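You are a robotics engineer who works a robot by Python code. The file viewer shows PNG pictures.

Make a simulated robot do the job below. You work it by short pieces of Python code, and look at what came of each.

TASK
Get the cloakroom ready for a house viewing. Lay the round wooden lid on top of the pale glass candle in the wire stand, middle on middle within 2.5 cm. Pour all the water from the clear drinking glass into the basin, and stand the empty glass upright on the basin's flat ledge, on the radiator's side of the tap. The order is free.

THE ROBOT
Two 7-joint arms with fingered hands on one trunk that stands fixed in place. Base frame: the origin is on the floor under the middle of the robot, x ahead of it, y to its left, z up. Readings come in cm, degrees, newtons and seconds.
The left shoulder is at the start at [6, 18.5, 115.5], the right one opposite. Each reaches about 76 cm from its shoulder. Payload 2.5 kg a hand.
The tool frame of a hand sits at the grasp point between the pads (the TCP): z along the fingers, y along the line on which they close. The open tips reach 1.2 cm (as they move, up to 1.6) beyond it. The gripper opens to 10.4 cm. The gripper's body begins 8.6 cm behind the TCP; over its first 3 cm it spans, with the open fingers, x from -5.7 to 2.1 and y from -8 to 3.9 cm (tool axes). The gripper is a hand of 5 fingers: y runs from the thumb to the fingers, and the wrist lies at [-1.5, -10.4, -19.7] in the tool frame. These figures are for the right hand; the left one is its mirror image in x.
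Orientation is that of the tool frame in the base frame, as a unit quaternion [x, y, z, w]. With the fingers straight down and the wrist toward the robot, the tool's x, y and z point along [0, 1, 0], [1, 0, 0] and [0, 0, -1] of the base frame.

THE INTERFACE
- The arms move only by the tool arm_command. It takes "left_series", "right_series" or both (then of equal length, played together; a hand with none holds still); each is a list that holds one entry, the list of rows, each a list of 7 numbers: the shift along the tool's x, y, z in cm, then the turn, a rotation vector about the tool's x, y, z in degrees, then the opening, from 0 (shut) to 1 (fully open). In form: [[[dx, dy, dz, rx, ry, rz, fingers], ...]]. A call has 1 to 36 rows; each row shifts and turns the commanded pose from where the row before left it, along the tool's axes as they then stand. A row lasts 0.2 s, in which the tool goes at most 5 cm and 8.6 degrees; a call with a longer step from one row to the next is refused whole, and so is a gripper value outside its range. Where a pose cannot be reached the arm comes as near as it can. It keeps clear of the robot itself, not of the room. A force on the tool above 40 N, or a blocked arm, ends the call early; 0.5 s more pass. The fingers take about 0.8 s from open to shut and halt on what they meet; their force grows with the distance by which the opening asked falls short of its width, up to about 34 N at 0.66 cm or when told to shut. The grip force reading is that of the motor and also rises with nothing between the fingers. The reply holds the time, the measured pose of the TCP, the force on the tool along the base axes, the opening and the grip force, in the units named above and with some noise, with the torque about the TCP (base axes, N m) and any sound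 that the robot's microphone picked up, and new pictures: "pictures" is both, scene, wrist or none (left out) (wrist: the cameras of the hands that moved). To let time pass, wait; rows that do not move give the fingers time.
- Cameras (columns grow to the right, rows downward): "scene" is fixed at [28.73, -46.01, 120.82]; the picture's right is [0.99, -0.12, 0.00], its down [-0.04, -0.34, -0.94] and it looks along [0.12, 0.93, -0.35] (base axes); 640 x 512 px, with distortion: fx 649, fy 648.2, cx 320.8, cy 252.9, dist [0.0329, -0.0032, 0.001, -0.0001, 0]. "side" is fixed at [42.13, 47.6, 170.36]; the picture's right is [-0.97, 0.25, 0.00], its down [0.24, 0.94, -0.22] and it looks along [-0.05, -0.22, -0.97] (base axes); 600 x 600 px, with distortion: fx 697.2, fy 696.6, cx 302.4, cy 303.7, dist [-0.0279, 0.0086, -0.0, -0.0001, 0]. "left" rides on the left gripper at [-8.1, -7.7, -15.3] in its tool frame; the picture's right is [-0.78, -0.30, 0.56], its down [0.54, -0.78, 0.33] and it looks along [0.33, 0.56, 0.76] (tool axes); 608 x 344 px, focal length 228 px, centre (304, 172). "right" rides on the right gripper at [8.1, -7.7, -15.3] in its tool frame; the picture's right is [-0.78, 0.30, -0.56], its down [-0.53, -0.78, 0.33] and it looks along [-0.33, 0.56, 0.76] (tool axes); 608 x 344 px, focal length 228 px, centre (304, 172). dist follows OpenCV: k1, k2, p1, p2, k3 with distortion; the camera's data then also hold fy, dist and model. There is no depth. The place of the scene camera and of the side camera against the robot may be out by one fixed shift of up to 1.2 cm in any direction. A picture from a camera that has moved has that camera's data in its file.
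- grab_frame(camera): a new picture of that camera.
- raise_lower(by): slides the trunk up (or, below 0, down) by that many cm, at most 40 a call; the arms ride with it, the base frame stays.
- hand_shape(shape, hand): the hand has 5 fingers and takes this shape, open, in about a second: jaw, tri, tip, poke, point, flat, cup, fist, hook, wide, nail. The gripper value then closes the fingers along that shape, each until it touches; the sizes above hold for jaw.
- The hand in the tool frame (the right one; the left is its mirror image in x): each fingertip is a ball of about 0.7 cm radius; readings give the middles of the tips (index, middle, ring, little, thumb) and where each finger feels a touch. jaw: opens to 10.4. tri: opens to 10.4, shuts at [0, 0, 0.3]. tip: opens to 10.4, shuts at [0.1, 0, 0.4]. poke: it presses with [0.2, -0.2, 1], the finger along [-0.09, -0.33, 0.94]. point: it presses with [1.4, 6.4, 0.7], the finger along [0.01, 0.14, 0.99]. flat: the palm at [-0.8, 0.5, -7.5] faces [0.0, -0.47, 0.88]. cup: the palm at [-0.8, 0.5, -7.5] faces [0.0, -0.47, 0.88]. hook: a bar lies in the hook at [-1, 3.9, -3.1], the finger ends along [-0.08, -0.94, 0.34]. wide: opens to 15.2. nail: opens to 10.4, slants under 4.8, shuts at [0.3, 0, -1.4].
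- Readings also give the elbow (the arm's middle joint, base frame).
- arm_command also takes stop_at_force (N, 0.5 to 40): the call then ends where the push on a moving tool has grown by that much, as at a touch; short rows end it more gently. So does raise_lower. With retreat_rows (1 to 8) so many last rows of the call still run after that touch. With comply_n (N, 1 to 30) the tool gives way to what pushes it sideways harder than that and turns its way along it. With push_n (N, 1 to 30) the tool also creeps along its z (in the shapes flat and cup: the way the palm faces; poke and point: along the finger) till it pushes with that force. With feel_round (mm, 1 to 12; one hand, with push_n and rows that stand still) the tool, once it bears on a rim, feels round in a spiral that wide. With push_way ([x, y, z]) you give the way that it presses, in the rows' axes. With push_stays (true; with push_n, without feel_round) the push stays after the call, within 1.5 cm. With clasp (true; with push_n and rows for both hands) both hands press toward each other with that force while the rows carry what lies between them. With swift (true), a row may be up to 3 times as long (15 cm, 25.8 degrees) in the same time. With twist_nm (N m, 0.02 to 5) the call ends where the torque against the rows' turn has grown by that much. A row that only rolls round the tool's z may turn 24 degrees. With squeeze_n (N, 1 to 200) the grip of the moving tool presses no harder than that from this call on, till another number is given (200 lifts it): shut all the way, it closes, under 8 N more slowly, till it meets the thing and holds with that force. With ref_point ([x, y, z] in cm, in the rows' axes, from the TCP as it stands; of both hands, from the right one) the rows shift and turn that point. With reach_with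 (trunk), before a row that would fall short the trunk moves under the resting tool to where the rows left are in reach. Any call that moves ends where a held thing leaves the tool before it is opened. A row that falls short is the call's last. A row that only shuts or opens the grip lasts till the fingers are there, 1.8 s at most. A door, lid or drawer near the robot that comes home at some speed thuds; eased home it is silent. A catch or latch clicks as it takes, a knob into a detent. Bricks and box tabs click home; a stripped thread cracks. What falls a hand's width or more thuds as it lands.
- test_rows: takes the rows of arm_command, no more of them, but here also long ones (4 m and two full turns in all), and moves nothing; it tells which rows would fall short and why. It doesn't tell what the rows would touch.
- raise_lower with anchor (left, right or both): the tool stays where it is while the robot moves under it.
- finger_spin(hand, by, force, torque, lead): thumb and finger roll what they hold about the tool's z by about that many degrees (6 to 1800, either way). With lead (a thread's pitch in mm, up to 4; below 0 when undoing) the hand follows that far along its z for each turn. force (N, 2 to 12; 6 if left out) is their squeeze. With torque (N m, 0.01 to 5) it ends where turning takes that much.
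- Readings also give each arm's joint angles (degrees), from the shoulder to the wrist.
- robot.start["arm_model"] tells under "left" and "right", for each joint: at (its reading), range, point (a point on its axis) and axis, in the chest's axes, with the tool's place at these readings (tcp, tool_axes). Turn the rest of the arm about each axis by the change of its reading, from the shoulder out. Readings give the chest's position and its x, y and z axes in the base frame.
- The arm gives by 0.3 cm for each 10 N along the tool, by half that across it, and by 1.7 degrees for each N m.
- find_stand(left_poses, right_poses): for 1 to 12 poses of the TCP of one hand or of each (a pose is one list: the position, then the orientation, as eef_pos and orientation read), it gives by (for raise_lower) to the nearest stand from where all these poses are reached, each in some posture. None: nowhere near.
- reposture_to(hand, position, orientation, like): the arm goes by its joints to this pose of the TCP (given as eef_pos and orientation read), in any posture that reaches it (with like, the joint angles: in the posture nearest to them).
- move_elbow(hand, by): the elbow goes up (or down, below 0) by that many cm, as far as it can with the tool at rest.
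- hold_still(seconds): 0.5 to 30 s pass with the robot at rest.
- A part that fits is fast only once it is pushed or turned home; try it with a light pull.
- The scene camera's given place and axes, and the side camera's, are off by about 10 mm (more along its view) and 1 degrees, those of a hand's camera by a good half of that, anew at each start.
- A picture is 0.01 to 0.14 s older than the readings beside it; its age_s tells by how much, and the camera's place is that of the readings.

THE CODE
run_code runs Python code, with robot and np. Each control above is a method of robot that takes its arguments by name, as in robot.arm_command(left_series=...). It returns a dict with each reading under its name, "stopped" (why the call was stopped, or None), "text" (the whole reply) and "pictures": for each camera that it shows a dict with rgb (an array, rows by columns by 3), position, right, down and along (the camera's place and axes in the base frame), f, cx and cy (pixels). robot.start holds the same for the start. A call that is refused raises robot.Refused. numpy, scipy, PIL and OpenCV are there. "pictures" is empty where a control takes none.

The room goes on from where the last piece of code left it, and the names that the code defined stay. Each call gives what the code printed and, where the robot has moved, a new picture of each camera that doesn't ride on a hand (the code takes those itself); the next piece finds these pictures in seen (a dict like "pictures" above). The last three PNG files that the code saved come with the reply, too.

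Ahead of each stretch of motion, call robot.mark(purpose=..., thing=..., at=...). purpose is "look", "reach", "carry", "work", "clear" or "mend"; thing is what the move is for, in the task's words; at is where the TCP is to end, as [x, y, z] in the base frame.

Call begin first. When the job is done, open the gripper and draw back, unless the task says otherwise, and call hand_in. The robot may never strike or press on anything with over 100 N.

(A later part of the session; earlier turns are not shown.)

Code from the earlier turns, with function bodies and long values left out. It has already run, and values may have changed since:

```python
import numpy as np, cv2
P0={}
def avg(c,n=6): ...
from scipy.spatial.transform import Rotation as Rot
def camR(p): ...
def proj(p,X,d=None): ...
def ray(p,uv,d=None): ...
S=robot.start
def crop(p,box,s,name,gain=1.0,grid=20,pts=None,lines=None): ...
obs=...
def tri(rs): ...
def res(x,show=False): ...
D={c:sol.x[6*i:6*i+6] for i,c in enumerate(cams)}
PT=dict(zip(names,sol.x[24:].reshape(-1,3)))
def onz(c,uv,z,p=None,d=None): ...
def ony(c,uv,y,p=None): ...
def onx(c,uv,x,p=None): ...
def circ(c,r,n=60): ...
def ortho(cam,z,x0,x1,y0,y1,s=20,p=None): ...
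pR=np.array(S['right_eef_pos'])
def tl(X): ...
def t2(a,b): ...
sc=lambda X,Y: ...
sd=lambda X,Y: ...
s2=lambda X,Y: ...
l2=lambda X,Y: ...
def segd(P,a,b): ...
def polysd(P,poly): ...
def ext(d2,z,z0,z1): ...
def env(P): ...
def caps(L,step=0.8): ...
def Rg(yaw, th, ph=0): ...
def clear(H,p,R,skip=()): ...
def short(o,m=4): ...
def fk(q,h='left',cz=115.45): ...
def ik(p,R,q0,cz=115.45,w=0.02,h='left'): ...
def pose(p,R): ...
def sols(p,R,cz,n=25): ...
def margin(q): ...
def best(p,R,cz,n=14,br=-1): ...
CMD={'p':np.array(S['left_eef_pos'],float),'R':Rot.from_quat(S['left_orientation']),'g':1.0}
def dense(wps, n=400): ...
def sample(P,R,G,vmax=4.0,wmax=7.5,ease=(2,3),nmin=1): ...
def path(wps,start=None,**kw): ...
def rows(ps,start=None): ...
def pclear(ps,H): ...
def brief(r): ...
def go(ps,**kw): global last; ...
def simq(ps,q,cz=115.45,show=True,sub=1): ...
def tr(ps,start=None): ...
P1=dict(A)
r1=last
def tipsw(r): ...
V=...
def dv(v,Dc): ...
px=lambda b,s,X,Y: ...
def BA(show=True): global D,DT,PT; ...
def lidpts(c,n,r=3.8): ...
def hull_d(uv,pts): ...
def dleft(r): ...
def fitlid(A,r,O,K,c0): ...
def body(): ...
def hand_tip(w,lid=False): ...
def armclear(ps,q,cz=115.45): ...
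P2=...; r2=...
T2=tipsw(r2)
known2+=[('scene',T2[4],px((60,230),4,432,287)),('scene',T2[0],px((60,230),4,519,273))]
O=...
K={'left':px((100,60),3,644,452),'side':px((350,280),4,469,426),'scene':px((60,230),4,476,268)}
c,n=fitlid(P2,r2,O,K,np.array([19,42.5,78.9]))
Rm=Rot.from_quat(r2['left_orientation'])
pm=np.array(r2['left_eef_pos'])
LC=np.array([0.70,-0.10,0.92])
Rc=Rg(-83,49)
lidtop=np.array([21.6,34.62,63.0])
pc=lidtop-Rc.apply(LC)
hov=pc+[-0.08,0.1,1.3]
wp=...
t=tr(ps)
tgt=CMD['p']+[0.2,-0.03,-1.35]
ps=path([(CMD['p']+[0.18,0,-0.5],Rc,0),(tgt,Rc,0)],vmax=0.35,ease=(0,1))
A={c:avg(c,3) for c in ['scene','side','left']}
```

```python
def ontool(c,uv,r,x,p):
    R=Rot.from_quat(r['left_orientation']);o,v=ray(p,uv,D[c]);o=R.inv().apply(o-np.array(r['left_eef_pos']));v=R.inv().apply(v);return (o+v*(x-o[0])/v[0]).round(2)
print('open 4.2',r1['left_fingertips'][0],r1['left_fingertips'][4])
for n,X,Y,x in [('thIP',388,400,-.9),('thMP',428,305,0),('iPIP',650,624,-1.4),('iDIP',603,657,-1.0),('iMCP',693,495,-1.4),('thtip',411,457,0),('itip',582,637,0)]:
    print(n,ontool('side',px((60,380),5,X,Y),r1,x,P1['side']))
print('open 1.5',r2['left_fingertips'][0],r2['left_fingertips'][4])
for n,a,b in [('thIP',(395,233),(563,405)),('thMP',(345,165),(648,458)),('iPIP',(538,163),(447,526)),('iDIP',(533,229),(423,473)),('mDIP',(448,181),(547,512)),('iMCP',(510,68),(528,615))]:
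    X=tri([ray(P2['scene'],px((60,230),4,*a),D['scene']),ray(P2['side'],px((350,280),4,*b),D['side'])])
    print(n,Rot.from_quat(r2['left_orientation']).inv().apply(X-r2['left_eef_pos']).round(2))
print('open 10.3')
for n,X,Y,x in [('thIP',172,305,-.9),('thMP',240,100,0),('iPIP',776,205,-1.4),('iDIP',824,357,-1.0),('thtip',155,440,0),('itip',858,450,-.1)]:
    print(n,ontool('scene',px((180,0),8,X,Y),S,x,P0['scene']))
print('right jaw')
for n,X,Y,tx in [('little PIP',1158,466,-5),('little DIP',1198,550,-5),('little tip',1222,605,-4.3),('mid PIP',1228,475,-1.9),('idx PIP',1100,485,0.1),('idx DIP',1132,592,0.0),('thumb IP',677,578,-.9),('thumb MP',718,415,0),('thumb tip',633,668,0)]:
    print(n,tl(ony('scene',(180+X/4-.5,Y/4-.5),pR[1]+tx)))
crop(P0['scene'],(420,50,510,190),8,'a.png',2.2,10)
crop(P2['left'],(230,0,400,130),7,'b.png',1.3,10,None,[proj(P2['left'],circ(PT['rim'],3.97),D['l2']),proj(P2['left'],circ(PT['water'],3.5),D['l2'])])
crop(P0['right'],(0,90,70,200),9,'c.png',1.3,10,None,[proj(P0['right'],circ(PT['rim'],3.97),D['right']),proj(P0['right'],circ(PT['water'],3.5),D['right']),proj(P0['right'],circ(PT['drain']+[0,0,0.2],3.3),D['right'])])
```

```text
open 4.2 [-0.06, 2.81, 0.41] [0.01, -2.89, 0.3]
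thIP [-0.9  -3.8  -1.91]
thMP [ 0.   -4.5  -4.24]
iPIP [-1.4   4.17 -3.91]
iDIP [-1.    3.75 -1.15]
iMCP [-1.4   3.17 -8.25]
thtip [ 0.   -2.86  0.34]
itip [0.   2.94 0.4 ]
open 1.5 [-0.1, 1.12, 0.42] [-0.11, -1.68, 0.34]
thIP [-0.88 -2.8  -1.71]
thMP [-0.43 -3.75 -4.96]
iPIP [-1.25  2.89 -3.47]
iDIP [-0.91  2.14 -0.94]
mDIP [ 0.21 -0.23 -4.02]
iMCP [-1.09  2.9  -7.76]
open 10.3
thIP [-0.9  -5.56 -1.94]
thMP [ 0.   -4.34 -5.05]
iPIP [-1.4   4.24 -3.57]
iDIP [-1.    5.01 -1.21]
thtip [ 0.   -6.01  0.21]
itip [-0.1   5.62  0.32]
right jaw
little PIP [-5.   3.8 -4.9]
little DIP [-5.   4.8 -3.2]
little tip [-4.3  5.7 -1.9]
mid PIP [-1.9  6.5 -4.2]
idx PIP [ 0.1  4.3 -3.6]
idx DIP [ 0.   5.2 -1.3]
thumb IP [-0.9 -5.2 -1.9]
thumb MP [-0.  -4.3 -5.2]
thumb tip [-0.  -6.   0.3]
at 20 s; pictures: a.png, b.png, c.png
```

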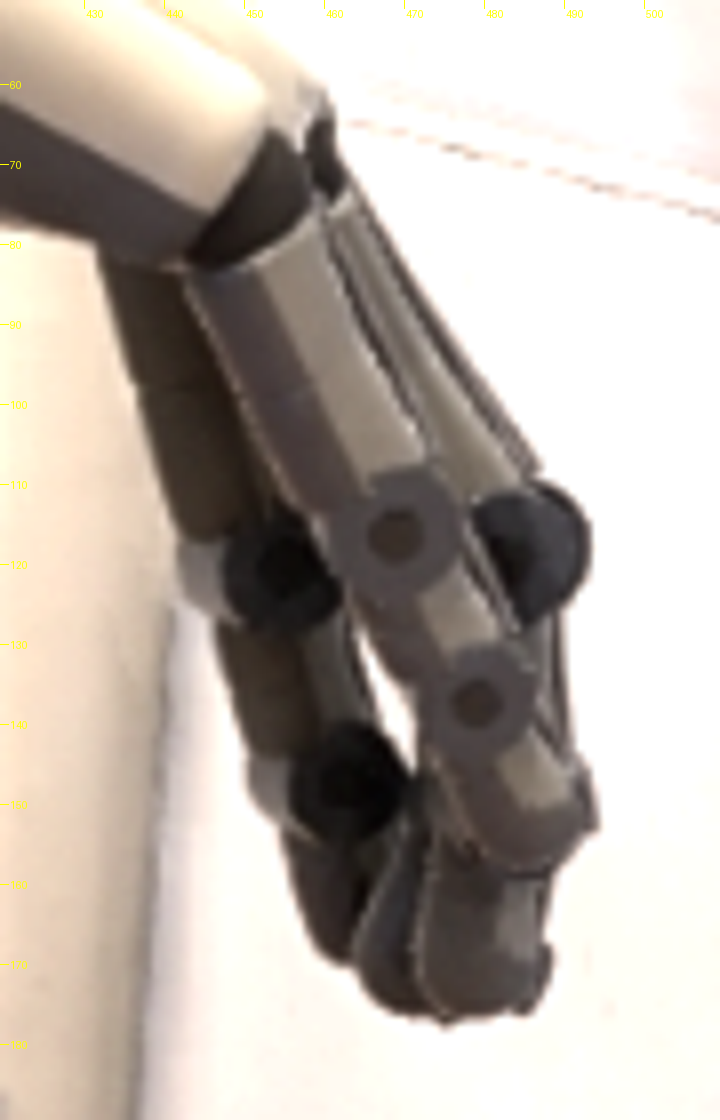

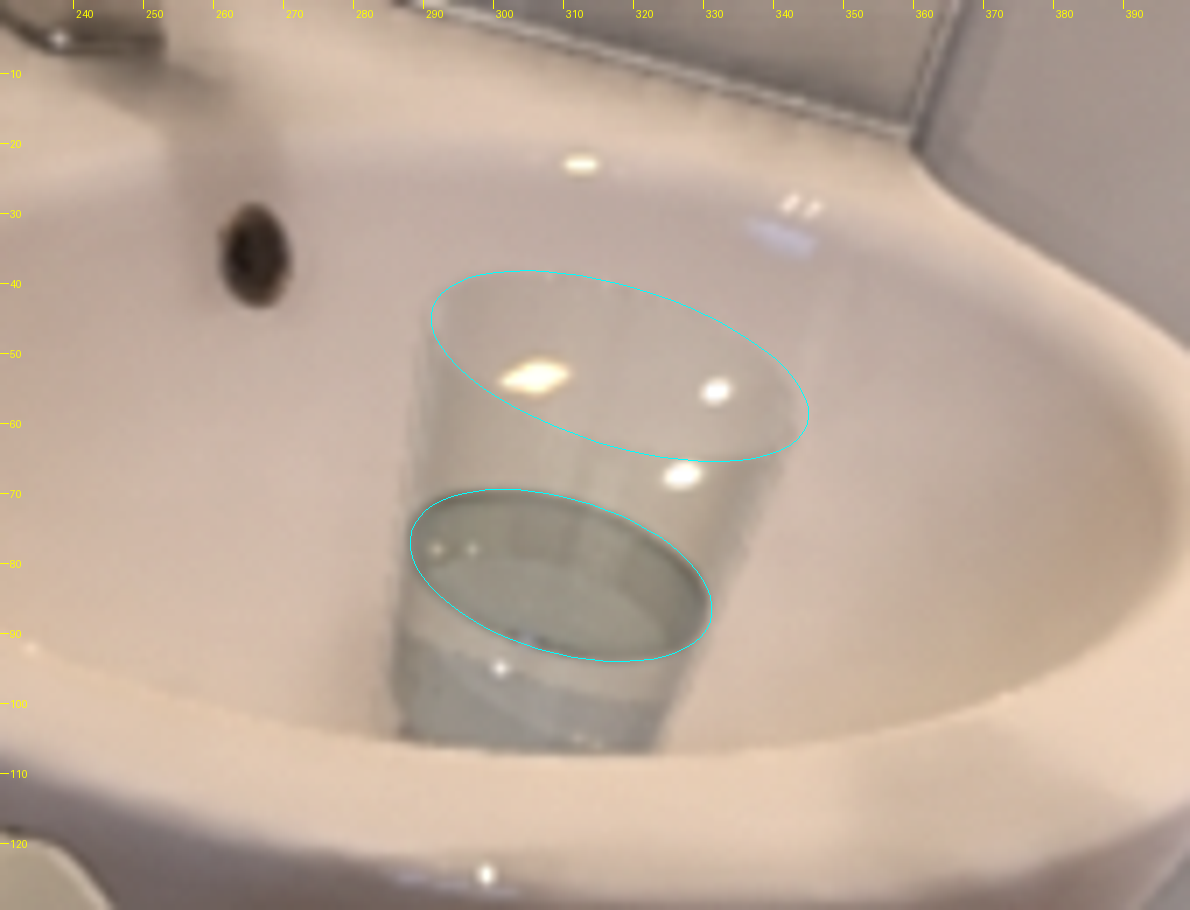

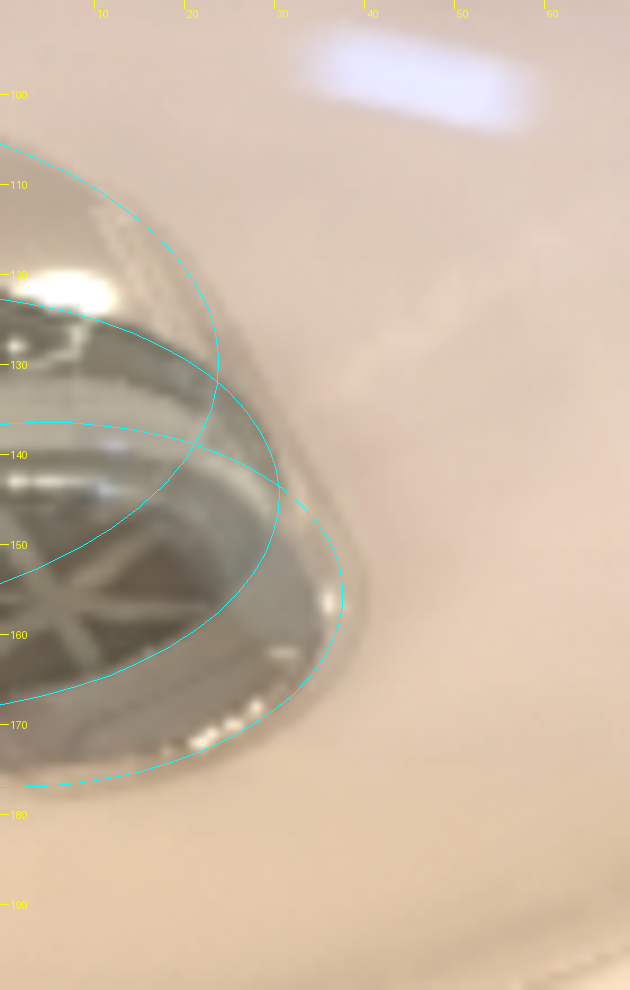

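```python
ZL=82.1
def fingers(h,hr=None,hl=None):
    hr=h if hr is None else hr;hl=h if hl is None else hl
    it=lambda h,v:np.interp(h,[1.4,2.9,4.6,5.9],v)
    F={'idx':[(-1.1,2.9,-7.8),(-0.9,it(h,[3,4.1,4.4,4.3]),-3.6),(-0.7,it(h,[2.3,3.75,4.7,5.2]),-1.2),(-0.6,h-.1,0.35)],
       'mid':[(1.1,3.1,-8.4),(1.1,it(h,[3.6,4.8,5.8,6.3]),-4.0),(1.1,it(h,[2.4,3.9,5.4,6.4]),-1.2),(1.1,h,0.4)],
       'ring':[(2.8,2.8,-8.2),(2.8,it(hr,[3,4.2,5,5.2]),-4.0),(2.8,it(hr,[2.3,3.7,5,5.7]),-1.6),(2.8,hr,0)],
       'lit':[(4.3,2.3,-7.9),(4.3,it(hl,[2.2,3.1,3.7,3.9]),-4.6),(4.3,it(hl,[2,3.2,4.2,4.8]),-2.9),(4.3,hl-.2,it(hl,[-1.2,-1.3,-1.5,-1.9]))],
       'th':[(-0.3,-3.5,-7.5),(0,-it(h,[3.7,4.3,4.4,4.3]),-5),(0,-it(h,[2.6,3.8,4.85,5.35]),-1.85),(0,-h,0.25)]}
    L=[]
    for k,J in F.items():
        rr=[1.5,1.1,.82,.75] if k=='th' else [.95,.8,.72,.7]
        for i in range(3): L.append((k+str(i),J[i],J[i+1],rr[i],rr[i+1]))
    return L
def hand_jaw(h): return caps(body()+fingers(h),0.6)
GH=8.8;RT=4.05;RB=3.5
def glass_sd(P,top):
    z=P[:,2]-top[2];return ext(np.hypot(P[:,0]-top[0],P[:,1]-top[1])-(RT+(RT-RB)/GH*z),z,-GH,0)
def gpose(top,yaw,th,ph,dep,fw,lat=0):
    R=Rg(yaw,th,ph);Z=Rot.from_euler('z',yaw,degrees=True)
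    return np.array(top)+Z.apply([-fw,-lat,-dep]),R
def gclear(H,p,R,top):
    P,r,n=H;v=glass_sd(p+R.apply(P),top)-r;return {str(k):round(float(v[n==k].min()),2) for k in dict.fromkeys(n)}
G0=np.array([44.07,41.8,82.15])
HO,HR=hand_jaw(5.9),hand_jaw(5.3)
res_=[]
for th in [10,20,30,40,50]:
  for ph in [-10,0,10]:
    for y in [43.5,45,46.5]:
        b=None
        for yaw in range(-40,60,3):
            top=np.array([59.6,y,ZL+GH]);p,R=gpose(top,yaw,th,ph,2.4,-0.4)
            c=clear(HR,p,R);m=min(v[0] for v in c.values())
            if b is None or m>b[0]: b=(m,yaw,short(c,2))
        print(th,ph,y,b)
```

```text
10 -10 43.5 (np.float64(0.1), -34, 'wall:0.1(idx2) tap:1.8(palm)')
10 -10 45 (np.float64(0.1), -34, 'wall:0.1(idx2) tap:0.8(palm)')
10 -10 46.5 (np.float64(0.0), -34, 'wall:0.1(idx2) tap:0.0(palm)')
10 0 43.5 (np.float64(0.6), -25, 'wall:0.6(cam)')
10 0 45 (np.float64(0.6), -25, 'wall:0.6(cam) tap:1.3(palm)')
10 0 46.5 (np.float64(0.4), -28, 'wall:0.4(idx2) tap:0.4(lit0)')
10 10 43.5 (np.float64(0.9), -22, 'wall:0.9(idx2)')
10 10 45 (np.float64(0.9), -22, 'wall:0.9(idx2) tap:1.4(lit2)')
10 10 46.5 (np.float64(0.6), -25, 'wall:0.7(idx2) tap:0.6(lit2)')
20 -10 43.5 (np.float64(0.4), -28, 'wall:0.4(idx2) tap:0.4(palm)')
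20 -10 45 (np.float64(-0.3), -40, 'wall:-0.3(idx2) tap:-0.3(palm)')
20 -10 46.5 (np.float64(-1.2), 8, 'wall:-1.1(cam) tap:-1.2(palm)')
20 0 43.5 (np.float64(1.0), -10, 'wall:1.1(cam) tap:1.0(palm)')
20 0 45 (np.float64(0.1), -4, 'wall:0.2(cam) tap:0.1(palm)')
20 0 46.5 (np.float64(-0.6), -1, 'wall:-0.2(cam) tap:-0.6(palm)')
20 10 43.5 (np.float64(1.7), -10, 'wall:1.7(cam) tap:1.9(palm)')
20 10 45 (np.float64(0.8), -7, 'wall:1.1(cam) tap:0.8(lit2)')
20 10 46.5 (np.float64(-0.2), -13, 'wall:1.6(idx2) tap:-0.2(palm)')
30 -10 43.5 (np.float64(1.5), 8, 'tap:1.5(ring0)')
30 -10 45 (np.float64(0.3), 8, 'tap:0.3(palm)')
30 -10 46.5 (np.float64(-0.5), 38, 'wall:-0.5(cam) tap:-0.5(mid1)')
30 0 43.5 (np.float64(1.7), 5, 'tap:1.7(lit2)')
30 0 45 (np.float64(0.7), 14, 'wall:0.8(cam) tap:0.7(lit2)')
30 0 46.5 (np.float64(-0.3), 17, 'wall:0.3(cam) tap:-0.3(lit2)')
30 10 43.5 (np.float64(1.7), -4, 'tap:1.7(lit2)')
30 10 45 (np.float64(0.6), -1, 'tap:0.6(lit2)')
30 10 46.5 (np.float64(-0.4), 14, 'wall:0.0(cam) tap:-0.4(lit2)')
40 -10 43.5 (np.float64(1.1), 14, 'wall:1.9(th2) tap:1.1(mid0)')
40 -10 45 (np.float64(0.3), 35, 'wall:0.3(th2) tap:0.3(mid0)')
40 -10 46.5 (np.float64(-0.4), 44, 'wall:-0.3(th2) tap:-0.4(mid0)')
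40 0 43.5 (np.float64(1.6), 14, 'wall:1.9(th2) tap:1.6(mid0)')
40 0 45 (np.float64(0.7), 29, 'wall:0.7(th2) tap:0.7(mid1)')
40 0 46.5 (np.float64(-0.1), 38, 'wall:0.0(cam) tap:-0.1(mid1)')
40 10 43.5 (np.float64(1.7), 5, 'tap:1.7(lit2)')
40 10 45 (np.float64(0.8), 20, 'wall:1.4(th2) tap:0.8(lit2)')
40 10 46.5 (np.float64(-0.0), 29, 'wall:-0.0(cam) tap:-0.0(mid0)')
50 -10 43.5 (np.float64(1.1), 14, 'wall:1.9(th2) tap:1.1(mid0)')
50 -10 45 (np.float64(0.3), 32, 'wall:0.5(th2) tap:0.3(mid0)')
50 -10 46.5 (np.float64(-0.3), 44, 'wall:-0.3(th2) tap:-0.3(mid0)')
50 0 43.5 (np.float64(1.3), 17, 'wall:1.6(th2) tap:1.3(mid0)')
50 0 45 (np.float64(0.4), 29, 'wall:0.7(th2) tap:0.4(mid0)')
50 0 46.5 (np.float64(-0.2), 41, 'wall:-0.2(th2) tap:-0.2(mid0)')
50 10 43.5 (np.float64(1.7), 14, 'wall:1.9(th2) tap:1.7(ring0)')
50 10 45 (np.float64(0.9), 26, 'wall:0.9(th2) tap:0.9(mid0)')
50 10 46.5 (np.float64(0.1), 35, 'wall:0.3(th2) tap:0.1(mid1)')
at 20 s; pictures: none, as the robot has not moved
```

```python
def contacts(p,R,top):
    out={}
    for k in ['th','idx','mid','ring','lit']:
        for h in np.arange(5.9,1.3,-0.05):
            P,r,n=caps([l for l in fingers(h) if l[0][:-1]==k],0.3);W=p+R.apply(P);v=glass_sd(W,top)-r
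            if v.min()<0:
                j=v.argmin();out[k]=f'{n[j]} h{h:.2f} dz{W[j,2]-top[2]:.1f}';break
    return out
for th,ph,dep,fw in [(40,0,2.4,-0.3),(40,5,2.2,-0.3),(40,5,2.2,0.1),(45,5,2.2,-0.1),(45,8,2.0,0),(45,0,2.4,0),(50,5,2.2,0)]:
    p,R=gpose(G0,0,th,ph,dep,fw)
    g=gclear(HO,p,R,G0);print(th,ph,dep,fw,'open',{k:v for k,v in g.items() if v<0.9});print('   ',contacts(p,R,G0))
    print('    bowl',[(yaw,)+clear(HO,*gpose(G0,yaw,th,ph,dep,fw))['basin'][:1]+clear(HO,*gpose(G0,yaw,th,ph,dep,fw))['tap'][:1] for yaw in (-45,-30,-15,0,15)])
    for y in [44.5,45.5]:
        b=None
        for yaw in range(0,60,2):
            top=np.array([59.7,y,ZL+GH]);p,R=gpose(top,yaw,th,ph,dep,fw)
            c=clear(hand_jaw(5.15),p,R);m=min(v[0] for v in c.values())
            if b is None or m>b[0]: b=(m,yaw,short(c,2))
        print('    ledge',y,b)
```

```text
40 0 2.4 -0.3 open {'idx0': 0.21, 'idx1': -0.07, 'idx2': 0.49, 'th0': 0.68, 'th1': 0.2, 'th2': 0.61}
    {'th': 'th1 h4.65 dz-0.0', 'idx': 'idx1 h5.90 dz0.2', 'mid': 'mid2 h4.50 dz-3.4', 'ring': 'ring2 h4.05 dz-4.2', 'lit': 'lit2 h2.55 dz-4.2'}
    bowl [(-45, np.float64(0.2), np.float64(4.2)), (-30, np.float64(0.5), np.float64(5.0)), (-15, np.float64(0.9), np.float64(5.8)), (0, np.float64(1.5), np.float64(6.6)), (15, np.float64(2.1), np.float64(7.6))]
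    ledge 44.5 (np.float64(1.0), 16, 'wall:1.8(th2) tap:1.0(ring0)')
    ledge 45.5 (np.float64(0.5), 32, 'wall:0.5(th2) tap:0.5(mid1)')
40 5 2.2 -0.3 open {'idx0': 0.7, 'idx1': -0.02, 'idx2': 0.32, 'th0': 0.72, 'th1': 0.35, 'th2': 0.73}
    {'th': 'th2 h4.60 dz-2.8', 'idx': 'idx1 h5.90 dz0.3', 'mid': 'mid2 h4.45 dz-2.8', 'ring': 'ring2 h3.95 dz-3.6', 'lit': 'lit2 h2.45 dz-3.8'}
    bowl [(-45, np.float64(0.7), np.float64(4.0)), (-30, np.float64(0.9), np.float64(5.0)), (-15, np.float64(1.3), np.float64(5.6)), (0, np.float64(1.9), np.float64(6.3)), (15, np.float64(2.1), np.float64(7.3))]
    ledge 44.5 (np.float64(1.1), 14, 'tap:1.1(ring0)')
    ledge 45.5 (np.float64(0.5), 26, 'wall:1.0(th2) tap:0.5(mid0)')
40 5 2.2 0.1 open {'idx0': 0.71, 'idx1': 0.03, 'idx2': 0.33, 'th0': 0.89, 'th1': 0.52, 'th2': 0.81}
    {'th': 'th2 h4.65 dz-2.8', 'idx': 'idx1 h5.90 dz0.3', 'mid': 'mid2 h4.45 dz-2.8', 'ring': 'ring2 h3.75 dz-3.7', 'lit': 'lit2 h1.70 dz-3.9'}
    bowl [(-45, np.float64(0.7), np.float64(4.1)), (-30, np.float64(0.9), np.float64(5.1)), (-15, np.float64(1.4), np.float64(5.8)), (0, np.float64(1.8), np.float64(6.6)), (15, np.float64(1.9), np.float64(7.6))]
    ledge 44.5 (np.float64(1.1), 26, 'wall:1.4(th2) tap:1.1(mid0)')
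    ledge 45.5 (np.float64(0.5), 30, 'wall:0.8(cam) tap:0.5(mid0)')
45 5 2.2 -0.1 open {'idx0': 0.57, 'idx1': -0.02, 'idx2': 0.32, 'th0': 0.78, 'th1': 0.51, 'th2': 0.79}
    {'th': 'th2 h4.65 dz-2.8', 'idx': 'idx1 h5.90 dz0.2', 'mid': 'mid2 h4.45 dz-2.9', 'ring': 'ring2 h3.90 dz-3.8', 'lit': 'lit2 h2.35 dz-4.2'}
    bowl [(-45, np.float64(0.5), np.float64(4.4)), (-30, np.float64(0.8), np.float64(5.2)), (-15, np.float64(1.2), np.float64(5.9)), (0, np.float64(1.1), np.float64(6.6)), (15, np.float64(1.0), np.float64(7.5))]
    ledge 44.5 (np.float64(1.1), 24, 'wall:1.3(th2) tap:1.1(mid0)')
    ledge 45.5 (np.float64(0.6), 32, 'wall:0.7(th2) tap:0.6(mid0)')
45 8 2.0 0 open {'idx1': 0.07, 'idx2': 0.2, 'th1': 0.66, 'th2': 0.85}
    {'th': 'th2 h4.65 dz-2.8', 'idx': 'idx1 h5.55 dz0.3', 'mid': 'mid2 h4.45 dz-2.4', 'ring': 'ring2 h3.80 dz-3.4', 'lit': 'lit2 h2.10 dz-3.9'}
    bowl [(-45, np.float64(0.8), np.float64(4.1)), (-30, np.float64(1.1), np.float64(5.1)), (-15, np.float64(1.3), np.float64(5.7)), (0, np.float64(1.1), np.float64(6.4)), (15, np.float64(1.0), np.float64(7.3))]
    ledge 44.5 (np.float64(1.1), 24, 'wall:1.4(th2) tap:1.1(mid0)')
    ledge 45.5 (np.float64(0.7), 34, 'wall:0.7(th2) tap:0.7(mid0)')
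45 0 2.4 0 open {'idx0': 0.19, 'idx1': -0.01, 'idx2': 0.51, 'th0': 0.74, 'th1': 0.38, 'th2': 0.71}
    {'th': 'th2 h4.60 dz-2.6', 'idx': 'idx1 h5.90 dz0.3', 'mid': 'mid2 h4.50 dz-3.5', 'ring': 'ring2 h4.00 dz-4.4', 'lit': 'lit2 h2.30 dz-4.5'}
    bowl [(-45, np.float64(0.0), np.float64(4.5)), (-30, np.float64(0.3), np.float64(5.3)), (-15, np.float64(0.8), np.float64(6.2)), (0, np.float64(1.3), np.float64(7.1)), (15, np.float64(1.0), np.float64(8.0))]
    ledge 44.5 (np.float64(0.9), 30, 'wall:0.9(th2) tap:0.9(mid0)')
    ledge 45.5 (np.float64(0.5), 36, 'wall:0.5(th2) tap:0.5(mid0)')
50 5 2.2 0 open {'idx0': 0.45, 'idx1': -0.01, 'idx2': 0.35, 'th0': 0.87, 'th1': 0.66, 'th2': 0.84}
    {'th': 'th2 h4.65 dz-2.8', 'idx': 'idx1 h5.90 dz0.4', 'mid': 'mid2 h4.45 dz-2.9', 'ring': 'ring2 h3.95 dz-4.0', 'lit': 'lit2 h2.40 dz-4.5'}
    bowl [(-45, np.float64(0.2), np.float64(4.7)), (-30, np.float64(0.6), np.float64(5.4)), (-15, np.float64(0.4), np.float64(6.1)), (0, np.float64(0.1), np.float64(6.8)), (15, np.float64(0.0), np.float64(7.7))]
    ledge 44.5 (np.float64(1.1), 26, 'wall:1.2(th2) tap:1.1(mid0)')
    ledge 45.5 (np.float64(0.6), 34, 'wall:0.6(th2) tap:0.6(mid1)')
at 20 s; pictures: none, as the robot has not moved
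```

```python
GP=dict(th=42,ph=3,dep=1.7,fw=0.1,lat=-0.2)
for alt in [GP,dict(GP,dep=1.5),dict(GP,dep=1.9),dict(GP,ph=0),dict(GP,fw=0.4)]:
    p,R=gpose(G0,5,**alt);print(alt,{k:v for k,v in gclear(HO,p,R,G0).items() if v<0.8},contacts(p,R,G0))
pg,Rgl=gpose(G0,5,**GP);print(pg,short(clear(HO,pg,Rgl)))
GT=Rgl.inv().apply(G0-pg);GN=Rgl.inv().apply([0,0,1.])
def glass_pts(GT,GN):
    u=np.cross(GN,[0,1,0]);u/=np.linalg.norm(u);v=np.cross(GN,u);t=np.linspace(0,2*np.pi,24,endpoint=False);C=np.outer(np.cos(t),u)+np.outer(np.sin(t),v)
    return np.vstack([GT-GN*GH*s+C*(RT+(RB-RT)*s) for s in (0,.33,.66,1)])
def held(GT,GN):
    P,r,n=caps(body()+fingers(4.6,3.9,2.2),0.8);Q=glass_pts(GT,GN);return np.r_[P,Q],np.r_[r,np.zeros(len(Q))],np.r_[n,['glass']*len(Q)]
HG=held(GT,GN)
def pourpose(al,psi,lip,beta):
    Rb=Rot.from_euler('z',-beta,degrees=True)*Rg(0,GP['th'],GP['ph'])
    lt=GT+Rb.inv().apply([RT,0,0])
    R=Rot.from_euler('z',psi,degrees=True)*Rot.from_euler('y',al,degrees=True)*Rb
    return np.array(lip,float)-R.apply(lt),R,0.0
qg=ik(pg,Rgl,np.array(r1['left_joint angles']))[0];print('q grasp',qg.round())
for beta in [-20,0]:
  for psi1 in [-50,-65,-80,-95,-110]:
    p,R,_=pourpose(112,psi1,(44,39.5,86),beta)
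    ps=[pourpose(a,5+beta+(psi1-5-beta)*min(1,a/112),(44,39.5,86),beta) for a in np.linspace(0,112,12)]
    print(beta,psi1,'wrist',(p+R.apply([1.5,-10.4,-19.7])).round(),'cam',(p+R.apply([-8.7,-8.65,-16.6])).round(),short(clear(HG,p,R),5),'||',armclear(ps,qg))
```

```text
{'th': 42, 'ph': 3, 'dep': 1.7, 'fw': 0.1, 'lat': -0.2} {'idx1': 0.38, 'idx2': 0.57, 'th1': 0.36, 'th2': 0.55} {'th': 'th2 h4.85 dz-2.1', 'idx': 'idx2 h4.55 dz-1.1', 'mid': 'mid2 h4.25 dz-2.5', 'ring': 'ring2 h3.65 dz-3.4', 'lit': 'lit2 h1.75 dz-3.6'}
{'th': 42, 'ph': 3, 'dep': 1.5, 'fw': 0.1, 'lat': -0.2} {'idx1': 0.46, 'idx2': 0.56, 'th1': 0.4, 'th2': 0.54} {'th': 'th2 h4.85 dz-1.9', 'idx': 'idx2 h4.55 dz-0.9', 'mid': 'mid2 h4.30 dz-2.3', 'ring': 'ring2 h3.70 dz-3.2', 'lit': 'lit2 h1.80 dz-3.4'}
{'th': 42, 'ph': 3, 'dep': 1.9, 'fw': 0.1, 'lat': -0.2} {'idx1': 0.32, 'idx2': 0.58, 'th1': 0.33, 'th2': 0.56} {'th': 'th2 h4.85 dz-2.3', 'idx': 'idx1 h4.55 dz0.2', 'mid': 'mid2 h4.25 dz-2.7', 'ring': 'ring2 h3.65 dz-3.6', 'lit': 'lit2 h1.75 dz-3.8'}
{'th': 42, 'ph': 0, 'dep': 1.7, 'fw': 0.1, 'lat': -0.2} {'idx1': 0.4, 'idx2': 0.66, 'th1': 0.32, 'th2': 0.47} {'th': 'th2 h4.85 dz-1.4', 'idx': 'idx2 h4.50 dz-1.6', 'mid': 'mid2 h4.30 dz-2.7', 'ring': 'ring2 h3.75 dz-3.6', 'lit': 'lit2 h1.85 dz-3.7'}
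{'th': 42, 'ph': 3, 'dep': 1.7, 'fw': 0.4, 'lat': -0.2} {'idx1': 0.43, 'idx2': 0.6, 'th1': 0.48, 'th2': 0.63} {'th': 'th2 h4.85 dz-2.1', 'idx': 'idx2 h4.55 dz-1.3', 'mid': 'mid2 h4.20 dz-2.5', 'ring': 'ring2 h3.50 dz-3.4'}
[43.95294938 41.99052337 80.45      ] basin:2.2(palm)
q grasp [ -7.  43. -10. 107. -14. -76. 135.]
-20 -50 wrist [42. 18. 95.] cam [47. 20. 85.] basin:3.5(cam) tap:4.9(idx2) ||  | margin 1 end [  33.   31.  -46.   84.  -43. -113.   26.] elbow [20. 31. 96.]
-20 -65 wrist [37. 19. 95.] cam [42. 20. 85.] basin:4.5(cam) tap:4.9(glass) ||  | margin 2 end [  38.   47.  -66.  100.  -29. -112.   37.] elbow [ 19.  37. 100.]
-20 -80 wrist [32. 21. 95.] cam [37. 21. 85.] basin:4.9(cam) tap:3.4(glass) ||  | margin 12 end [ 27.  56. -61. 111. -34. -99.  37.] elbow [ 15.  40. 101.]
-20 -95 wrist [28. 25. 95.] cam [32. 24. 85.] tap:2.4(glass) ||  | margin 21 end [ 14.  66. -52. 118. -39. -82.  42.] elbow [ 10.  42. 104.]
-20 -110 wrist [24. 30. 95.] cam [28. 27. 85.] basin:4.6(cam) tap:1.8(glass) ||  | margin 21 end [ -2.  77. -42. 120. -48. -65.  54.] elbow [  7.  44. 108.]
0 -50 wrist [47. 19. 99.] cam [48. 20. 88.] tap:4.2(mid2) ||  | margin 1 end [  81.   36. -113.   77.   36. -114.   54.] elbow [ 29.  33. 111.]
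0 -65 wrist [41. 19. 99.] cam [43. 19. 88.] tap:4.7(mid2) ||  | margin 1 end [  70.   46.  -97.   94.   14. -114.   44.] elbow [ 25.  37. 108.]
0 -80 wrist [36. 20. 99.] cam [38. 20. 88.] tap:3.4(glass) ||  | margin 8 end [  40.   53.  -63.  108.  -12. -106.   22.] elbow [ 18.  39. 102.]
0 -95 wrist [32. 23. 99.] cam [33. 22. 88.] tap:2.4(glass) ||  | margin 17 end [ 29.  62. -57. 118. -16. -91.  20.] elbow [ 14.  42. 104.]
0 -110 wrist [28. 27. 99.] cam [29. 26. 88.] tap:1.9(glass) ||  | margin 19 end [ 15.  73. -48. 124. -19. -73.  23.] elbow [ 10.  44. 107.]
at 20 s; pictures: none, as the robot has not moved
```

```python
GP['dep']=1.9
G0=np.array([44.07,41.8,82.15])
pg,Rgl=gpose(G0,3,**GP);preg=pg+[-2.0,-0.1,6.2]
p0=CMD['p'].copy();Rc=CMD['R']
st=(p0,Rc,0.36)
wpo=[(p0+[-0.3,2.5,0.9],Rc,0.36),(np.array([19.8,41,67.5]),Rg(-78,49),0.36),(np.array([19.2,42.3,75.]),Rg(-74,49),0.36),(np.array([19.5,42.6,82.]),Rg(-70,48),0.4),(np.array([25,43,89.]),Rg(-60,46),0.55),(np.array([36,42.5,89.]),Rg(-25,43,2),0.85),(preg,Rgl,1.0)]
ps=path(wpo,start=st,vmax=3.8,wmax=7.5,ease=(3,3))
print(len(ps),pclear(ps,lambda g:hand_tip(10.4*g)));print(armclear(ps,np.array(last['left_joint angles'])));t=tr(ps);print(t)
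print('glass',min(min(gclear(hand_tip(10.4*g),p,R,G0).values()) for p,R,g in ps),min(gclear(HO,preg,Rgl,G0).values()))
```

```text
20 wall:4.8(wrist@4) basin:1.9(idx@1) handle:3.8(idx@0) basket:2.0(curl@0) reeds:3.5(th@0)
wall:5.7(fore@4) handle:6.9(fore@0) | margin 16 end [ -1.  -0.  27. 121. -22. -68.  78.] elbow [ 7. 19. 88.]
every row is in reach
glass 3.43 3.42
at 20 s; pictures: scene, side
```

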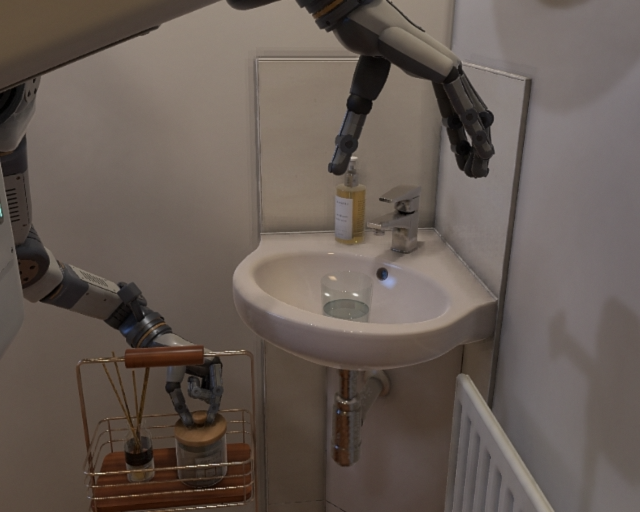

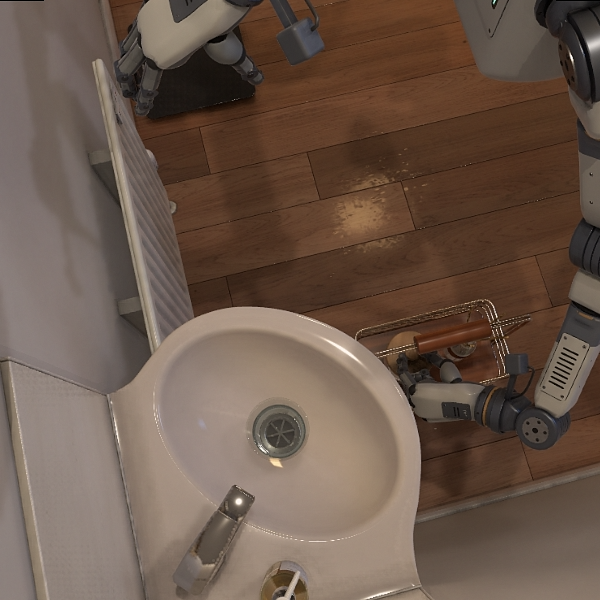

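```python
robot.mark(purpose='clear',thing='round wooden lid',at=[19.5,42.6,82.0])
wpo=[(p0+[-0.35,2.2,0.8],Rc,0.36),(np.array([19.8,41,67.5]),Rg(-78,49),0.36),(np.array([19.2,42.3,75.]),Rg(-74,49),0.36),(np.array([19.8,42.6,82.]),Rg(-71,48),0.36)]
ps=[(p0,Rc,0.36)]+path(wpo,start=st,vmax=3.6,wmax=7.5,ease=(3,1))
print(len(ps),pclear(ps,lambda g:hand_tip(10.4*g)),tr(ps))
r=go(ps)
A={c:avg(c,3) for c in ['scene','side','left']};P4=dict(A);r4=last
crop(A['scene'],(150,370,250,500),8,'b.png',1.7,10,None,[proj(A['scene'],circ(np.array([21.6,34.62,63.0]),3.8),D['scene'])])
crop(A['side'],(360,300,520,420),6,'c.png',1.4,10,None,[proj(A['side'],circ(np.array([21.6,34.62,63.0]),3.8),D['side'])])
crop(A['left'],(200,0,500,344),3,'a.png',1.3,20)
```

```text
10 wall:4.8(wrist@5) basin:2.0(idx@2) handle:3.5(idx@0) basket:1.5(curl@0) reeds:3.1(th@0) every row is in reach
err [-0.04 -0.14 -0.17] [ 0.3  0.2 -0.2]
stopped None
clock 23.4
left_eef_pos [19.76, 42.46, 81.83]
left_orientation [0.532, 0.744, -0.236, 0.328]
left_force [-0.3, 0.3, -0.6]
left_torque [0.06, -0.02, 0.0]
left_gripper_width 3.94
left_grip_force 0.1
left_fingertips [[0.11, 2.71, 0.37], [0.94, -0.45, -4.82], [2.49, -0.74, -5.54], [3.62, -0.77, -6.29], [-0.03, -2.65, 0.19]]
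left_joint angles [-44.1, 27.4, 59.4, 86.5, 108.3, -76.8, -27.7]
left_elbow [-9.3, 32.28, 98.2]
chest position [-0.01, -0.02, 115.49]
["left joints allow a turn about the tool's z of: [60.0, -160.0]"] []
at 23 s; pictures: scene, side, b.png, c.png, a.png
```

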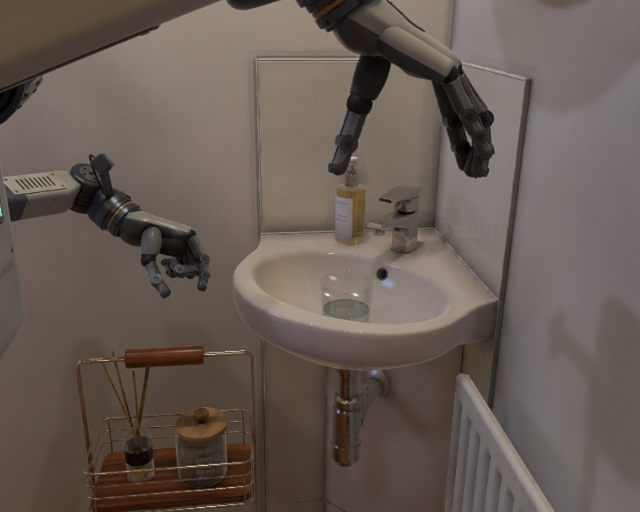

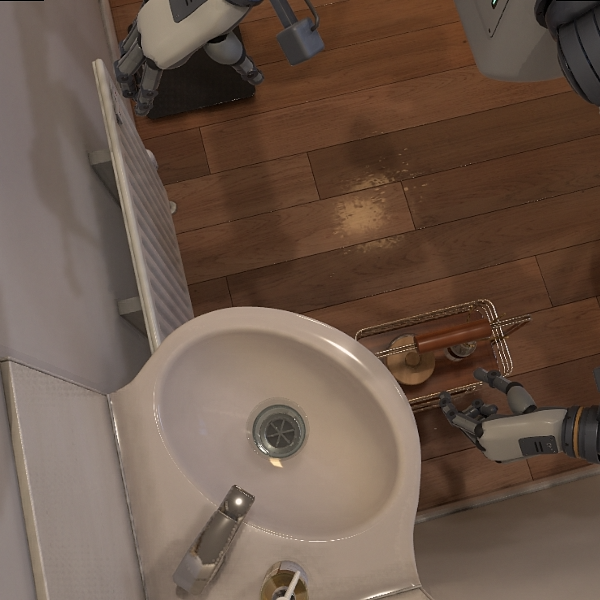

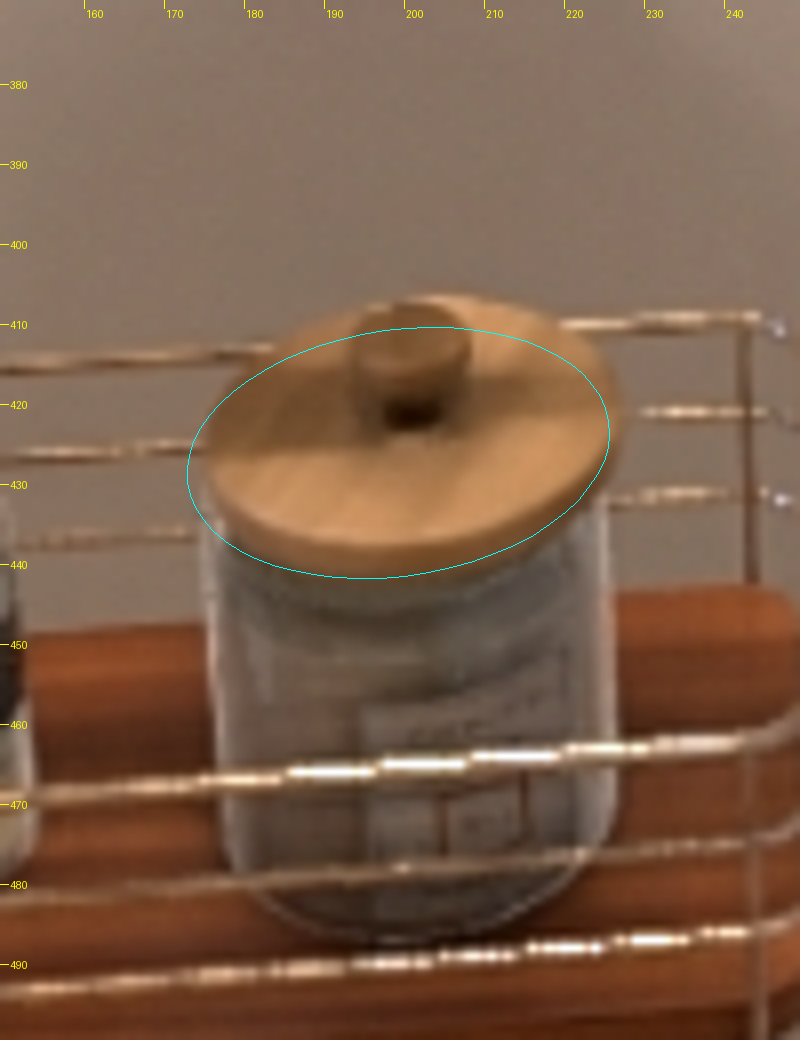

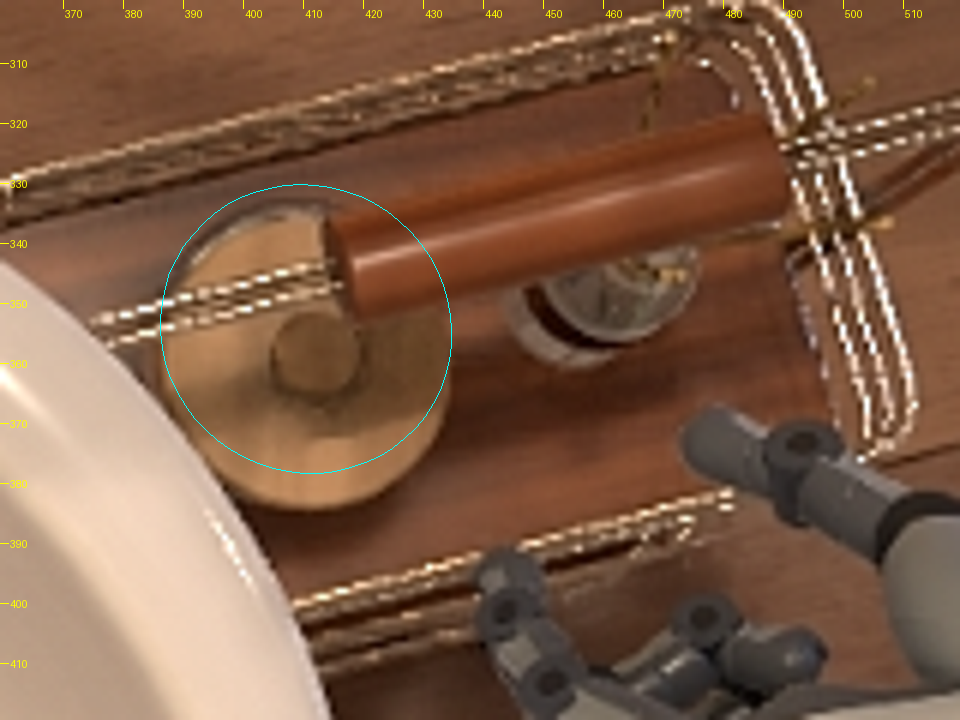

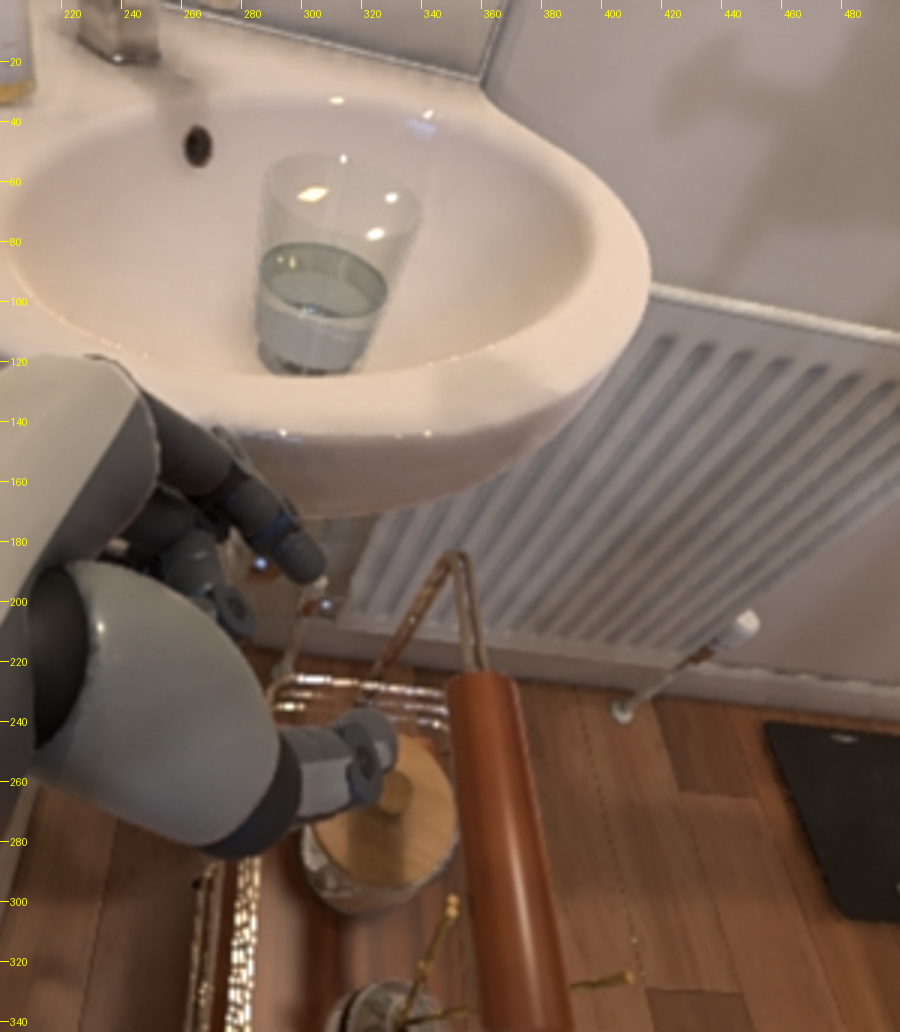

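```python
O={'side':[px((360,300),6,*a) for a in [(165,400),(205,470),(260,503),(320,510),(390,488),(435,435),(451,370),(200,255),(260,218),(310,212)]],
'scene':[px((150,370),8,*a) for a in [(200,450),(215,400),(270,345),(440,294),(520,305),(590,345),(624,410),(605,480),(540,540),(400,578),(290,568),(220,520)]]}
K={'side':px((360,300),6,317,354),'scene':px((150,370),8,411,350)}
c,n=fitlid(P4,r4,O,K,np.array([21.6,35.5,63]))
print(c,n,np.degrees(np.arccos(n[2])),'offset',np.hypot(c[0]-21.6,c[1]-34.62))
qn=np.array(last['left_joint angles'])
wpg=[(np.array([24,43,88.]),Rg(-68,47),0.45),(np.array([35,43,89.5]),Rg(-52,45,1),0.7),(preg,Rgl,1.0)]
ps=path(wpg,vmax=3.8,wmax=7.5,ease=(1,3))
print(len(ps),pclear(ps,lambda g:hand_tip(10.4*g)));print(armclear(ps,qn));t=tr(ps);print(t)
print('glass',min(min(gclear(hand_tip(10.4*g),p,R,G0).values()) for p,R,g in ps),min(gclear(HO,preg,Rgl,G0).values()))
```

```text
[ 0.   0.5  0.5  0.4  0.6 -0.1 -0.4  0.6  0.9  0.9  0.4  0.3  0.1  0.3
  0.1 -0.2  0.2 -0.1  0.1 -0.1  0.5  0.5 -0.2 -0.7 -0.2  0.2]
[21.80613791 35.44262464 63.06892031] [ 0.00253762 -0.02379015  0.99971375] 1.3709383920044573 offset 0.8480590361833701
15 basin:3.5(idxtip@0) tap:4.8(idxtip@10)
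wall:6.6(fore@0) | margin 20 end [ -4.   7.  23. 121. -21. -71.  86.] elbow [ 6. 22. 89.]
every row is in reach
glass 3.43 3.42
at 23 s; pictures: scene, side
```

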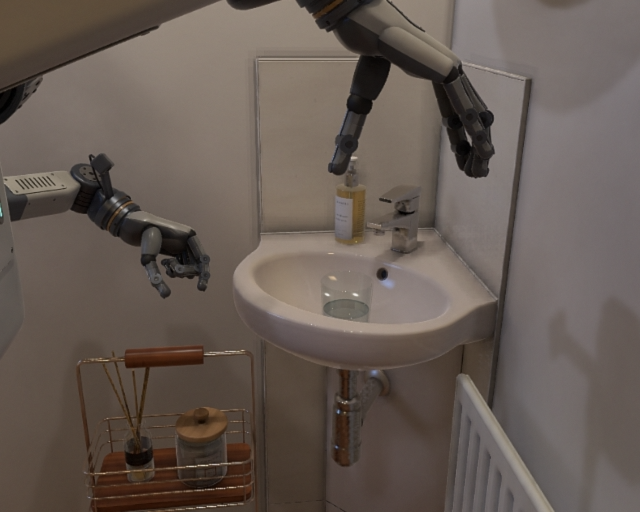

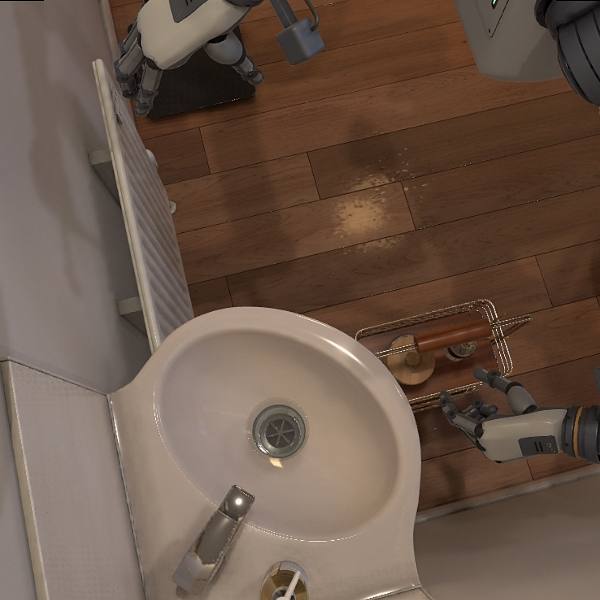

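```python
GT=Rgl.inv().apply(G0-pg);GN=Rgl.inv().apply([0,0,1.]);HG=held(GT,GN)
beta=-20;psi0=3+beta;psi1=-88
seq=wpg+[(pg,Rgl,1),(pg+[0,0,5],Rgl,0)]+[pourpose(a,psi0+(psi1-psi0)*a/112,(44,39.5,85.5),beta) for a in (40,65,90,112,80,40)]
pl,Rl=gpose((59.7,45,ZL+GH),27,**GP)
seq+=[(pl+[-8,-4,3],Rg(15,42,3),0),(pl+[0,0,1.5],Rl,0),(pl,Rl,0)]
t2_=tr(seq);print(t2_)
if t.startswith('every') and t2_.startswith('every'):
    robot.mark(purpose='reach',thing='clear drinking glass',at=[float(x) for x in pg.round(1)])
    r=go(ps)
    r=robot.hand_shape(shape='jaw',hand='left');last=r;brief(r)
    A={c:avg(c,4) for c in ['scene','side','left']};P5=dict(A);r5=last
    crop(A['left'],(180,110,440,344),4,'a.png',1.3,10,None,[proj(A['left'],circ(G0,RT),dleft(r)),proj(A['left'],circ(PT['water'],3.5),dleft(r))])
    crop(A['scene'],(240,170,420,340),6,'b.png',1.7,10)
    crop(A['side'],(220,330,400,500),6,'c.png',1.4)
```

```text
every row is in reach
err [ 0.2  -0.17  0.  ] [0.2 0.2 0.1]
stopped None
clock 26.7
left_eef_pos [42.16, 41.72, 86.45]
left_orientation [-0.015, 0.934, 0.036, 0.356]
left_force [0.1, -0.4, -0.4]
left_torque [0.01, 0.0, 0.03]
left_gripper_width 9.84
left_grip_force 0.0
left_fingertips [[-0.09, 5.78, 0.25], [0.94, -0.45, -4.82], [2.49, -0.74, -5.54], [3.62, -0.77, -6.29], [-0.05, -6.07, 0.1]]
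left_joint angles [-6.7, 13.4, 18.1, 120.5, -19.9, -73.9, 93.3]
left_elbow [4.97, 25.13, 89.27]
chest position [-0.01, -0.01, 115.48]
["left joints allow a turn about the tool's z of: [350.0, -230.0]"] []
stopped None
clock 27.6
left_eef_pos [42.17, 41.71, 86.44]
left_orientation [-0.013, 0.934, 0.035, 0.356]
left_force [-0.7, 0.1, 0.1]
left_torque [-0.03, -0.01, -0.04]
left_gripper_width 9.5
left_grip_force 0.1
left_fingertips [[-0.62, 5.92, 0.34], [1.07, 5.2, 0.49], [2.84, 5.15, 0.24], [4.27, 4.86, -1.5], [-0.05, -6.07, 0.1]]
left_joint angles [-6.8, 13.5, 18.2, 120.5, -19.7, -73.8, 93.2]
left_elbow [4.97, 25.13, 89.27]
chest position [-0.01, -0.01, 115.48]
[] []
at 31 s; pictures: scene, side, a.png, b.png, c.png
```

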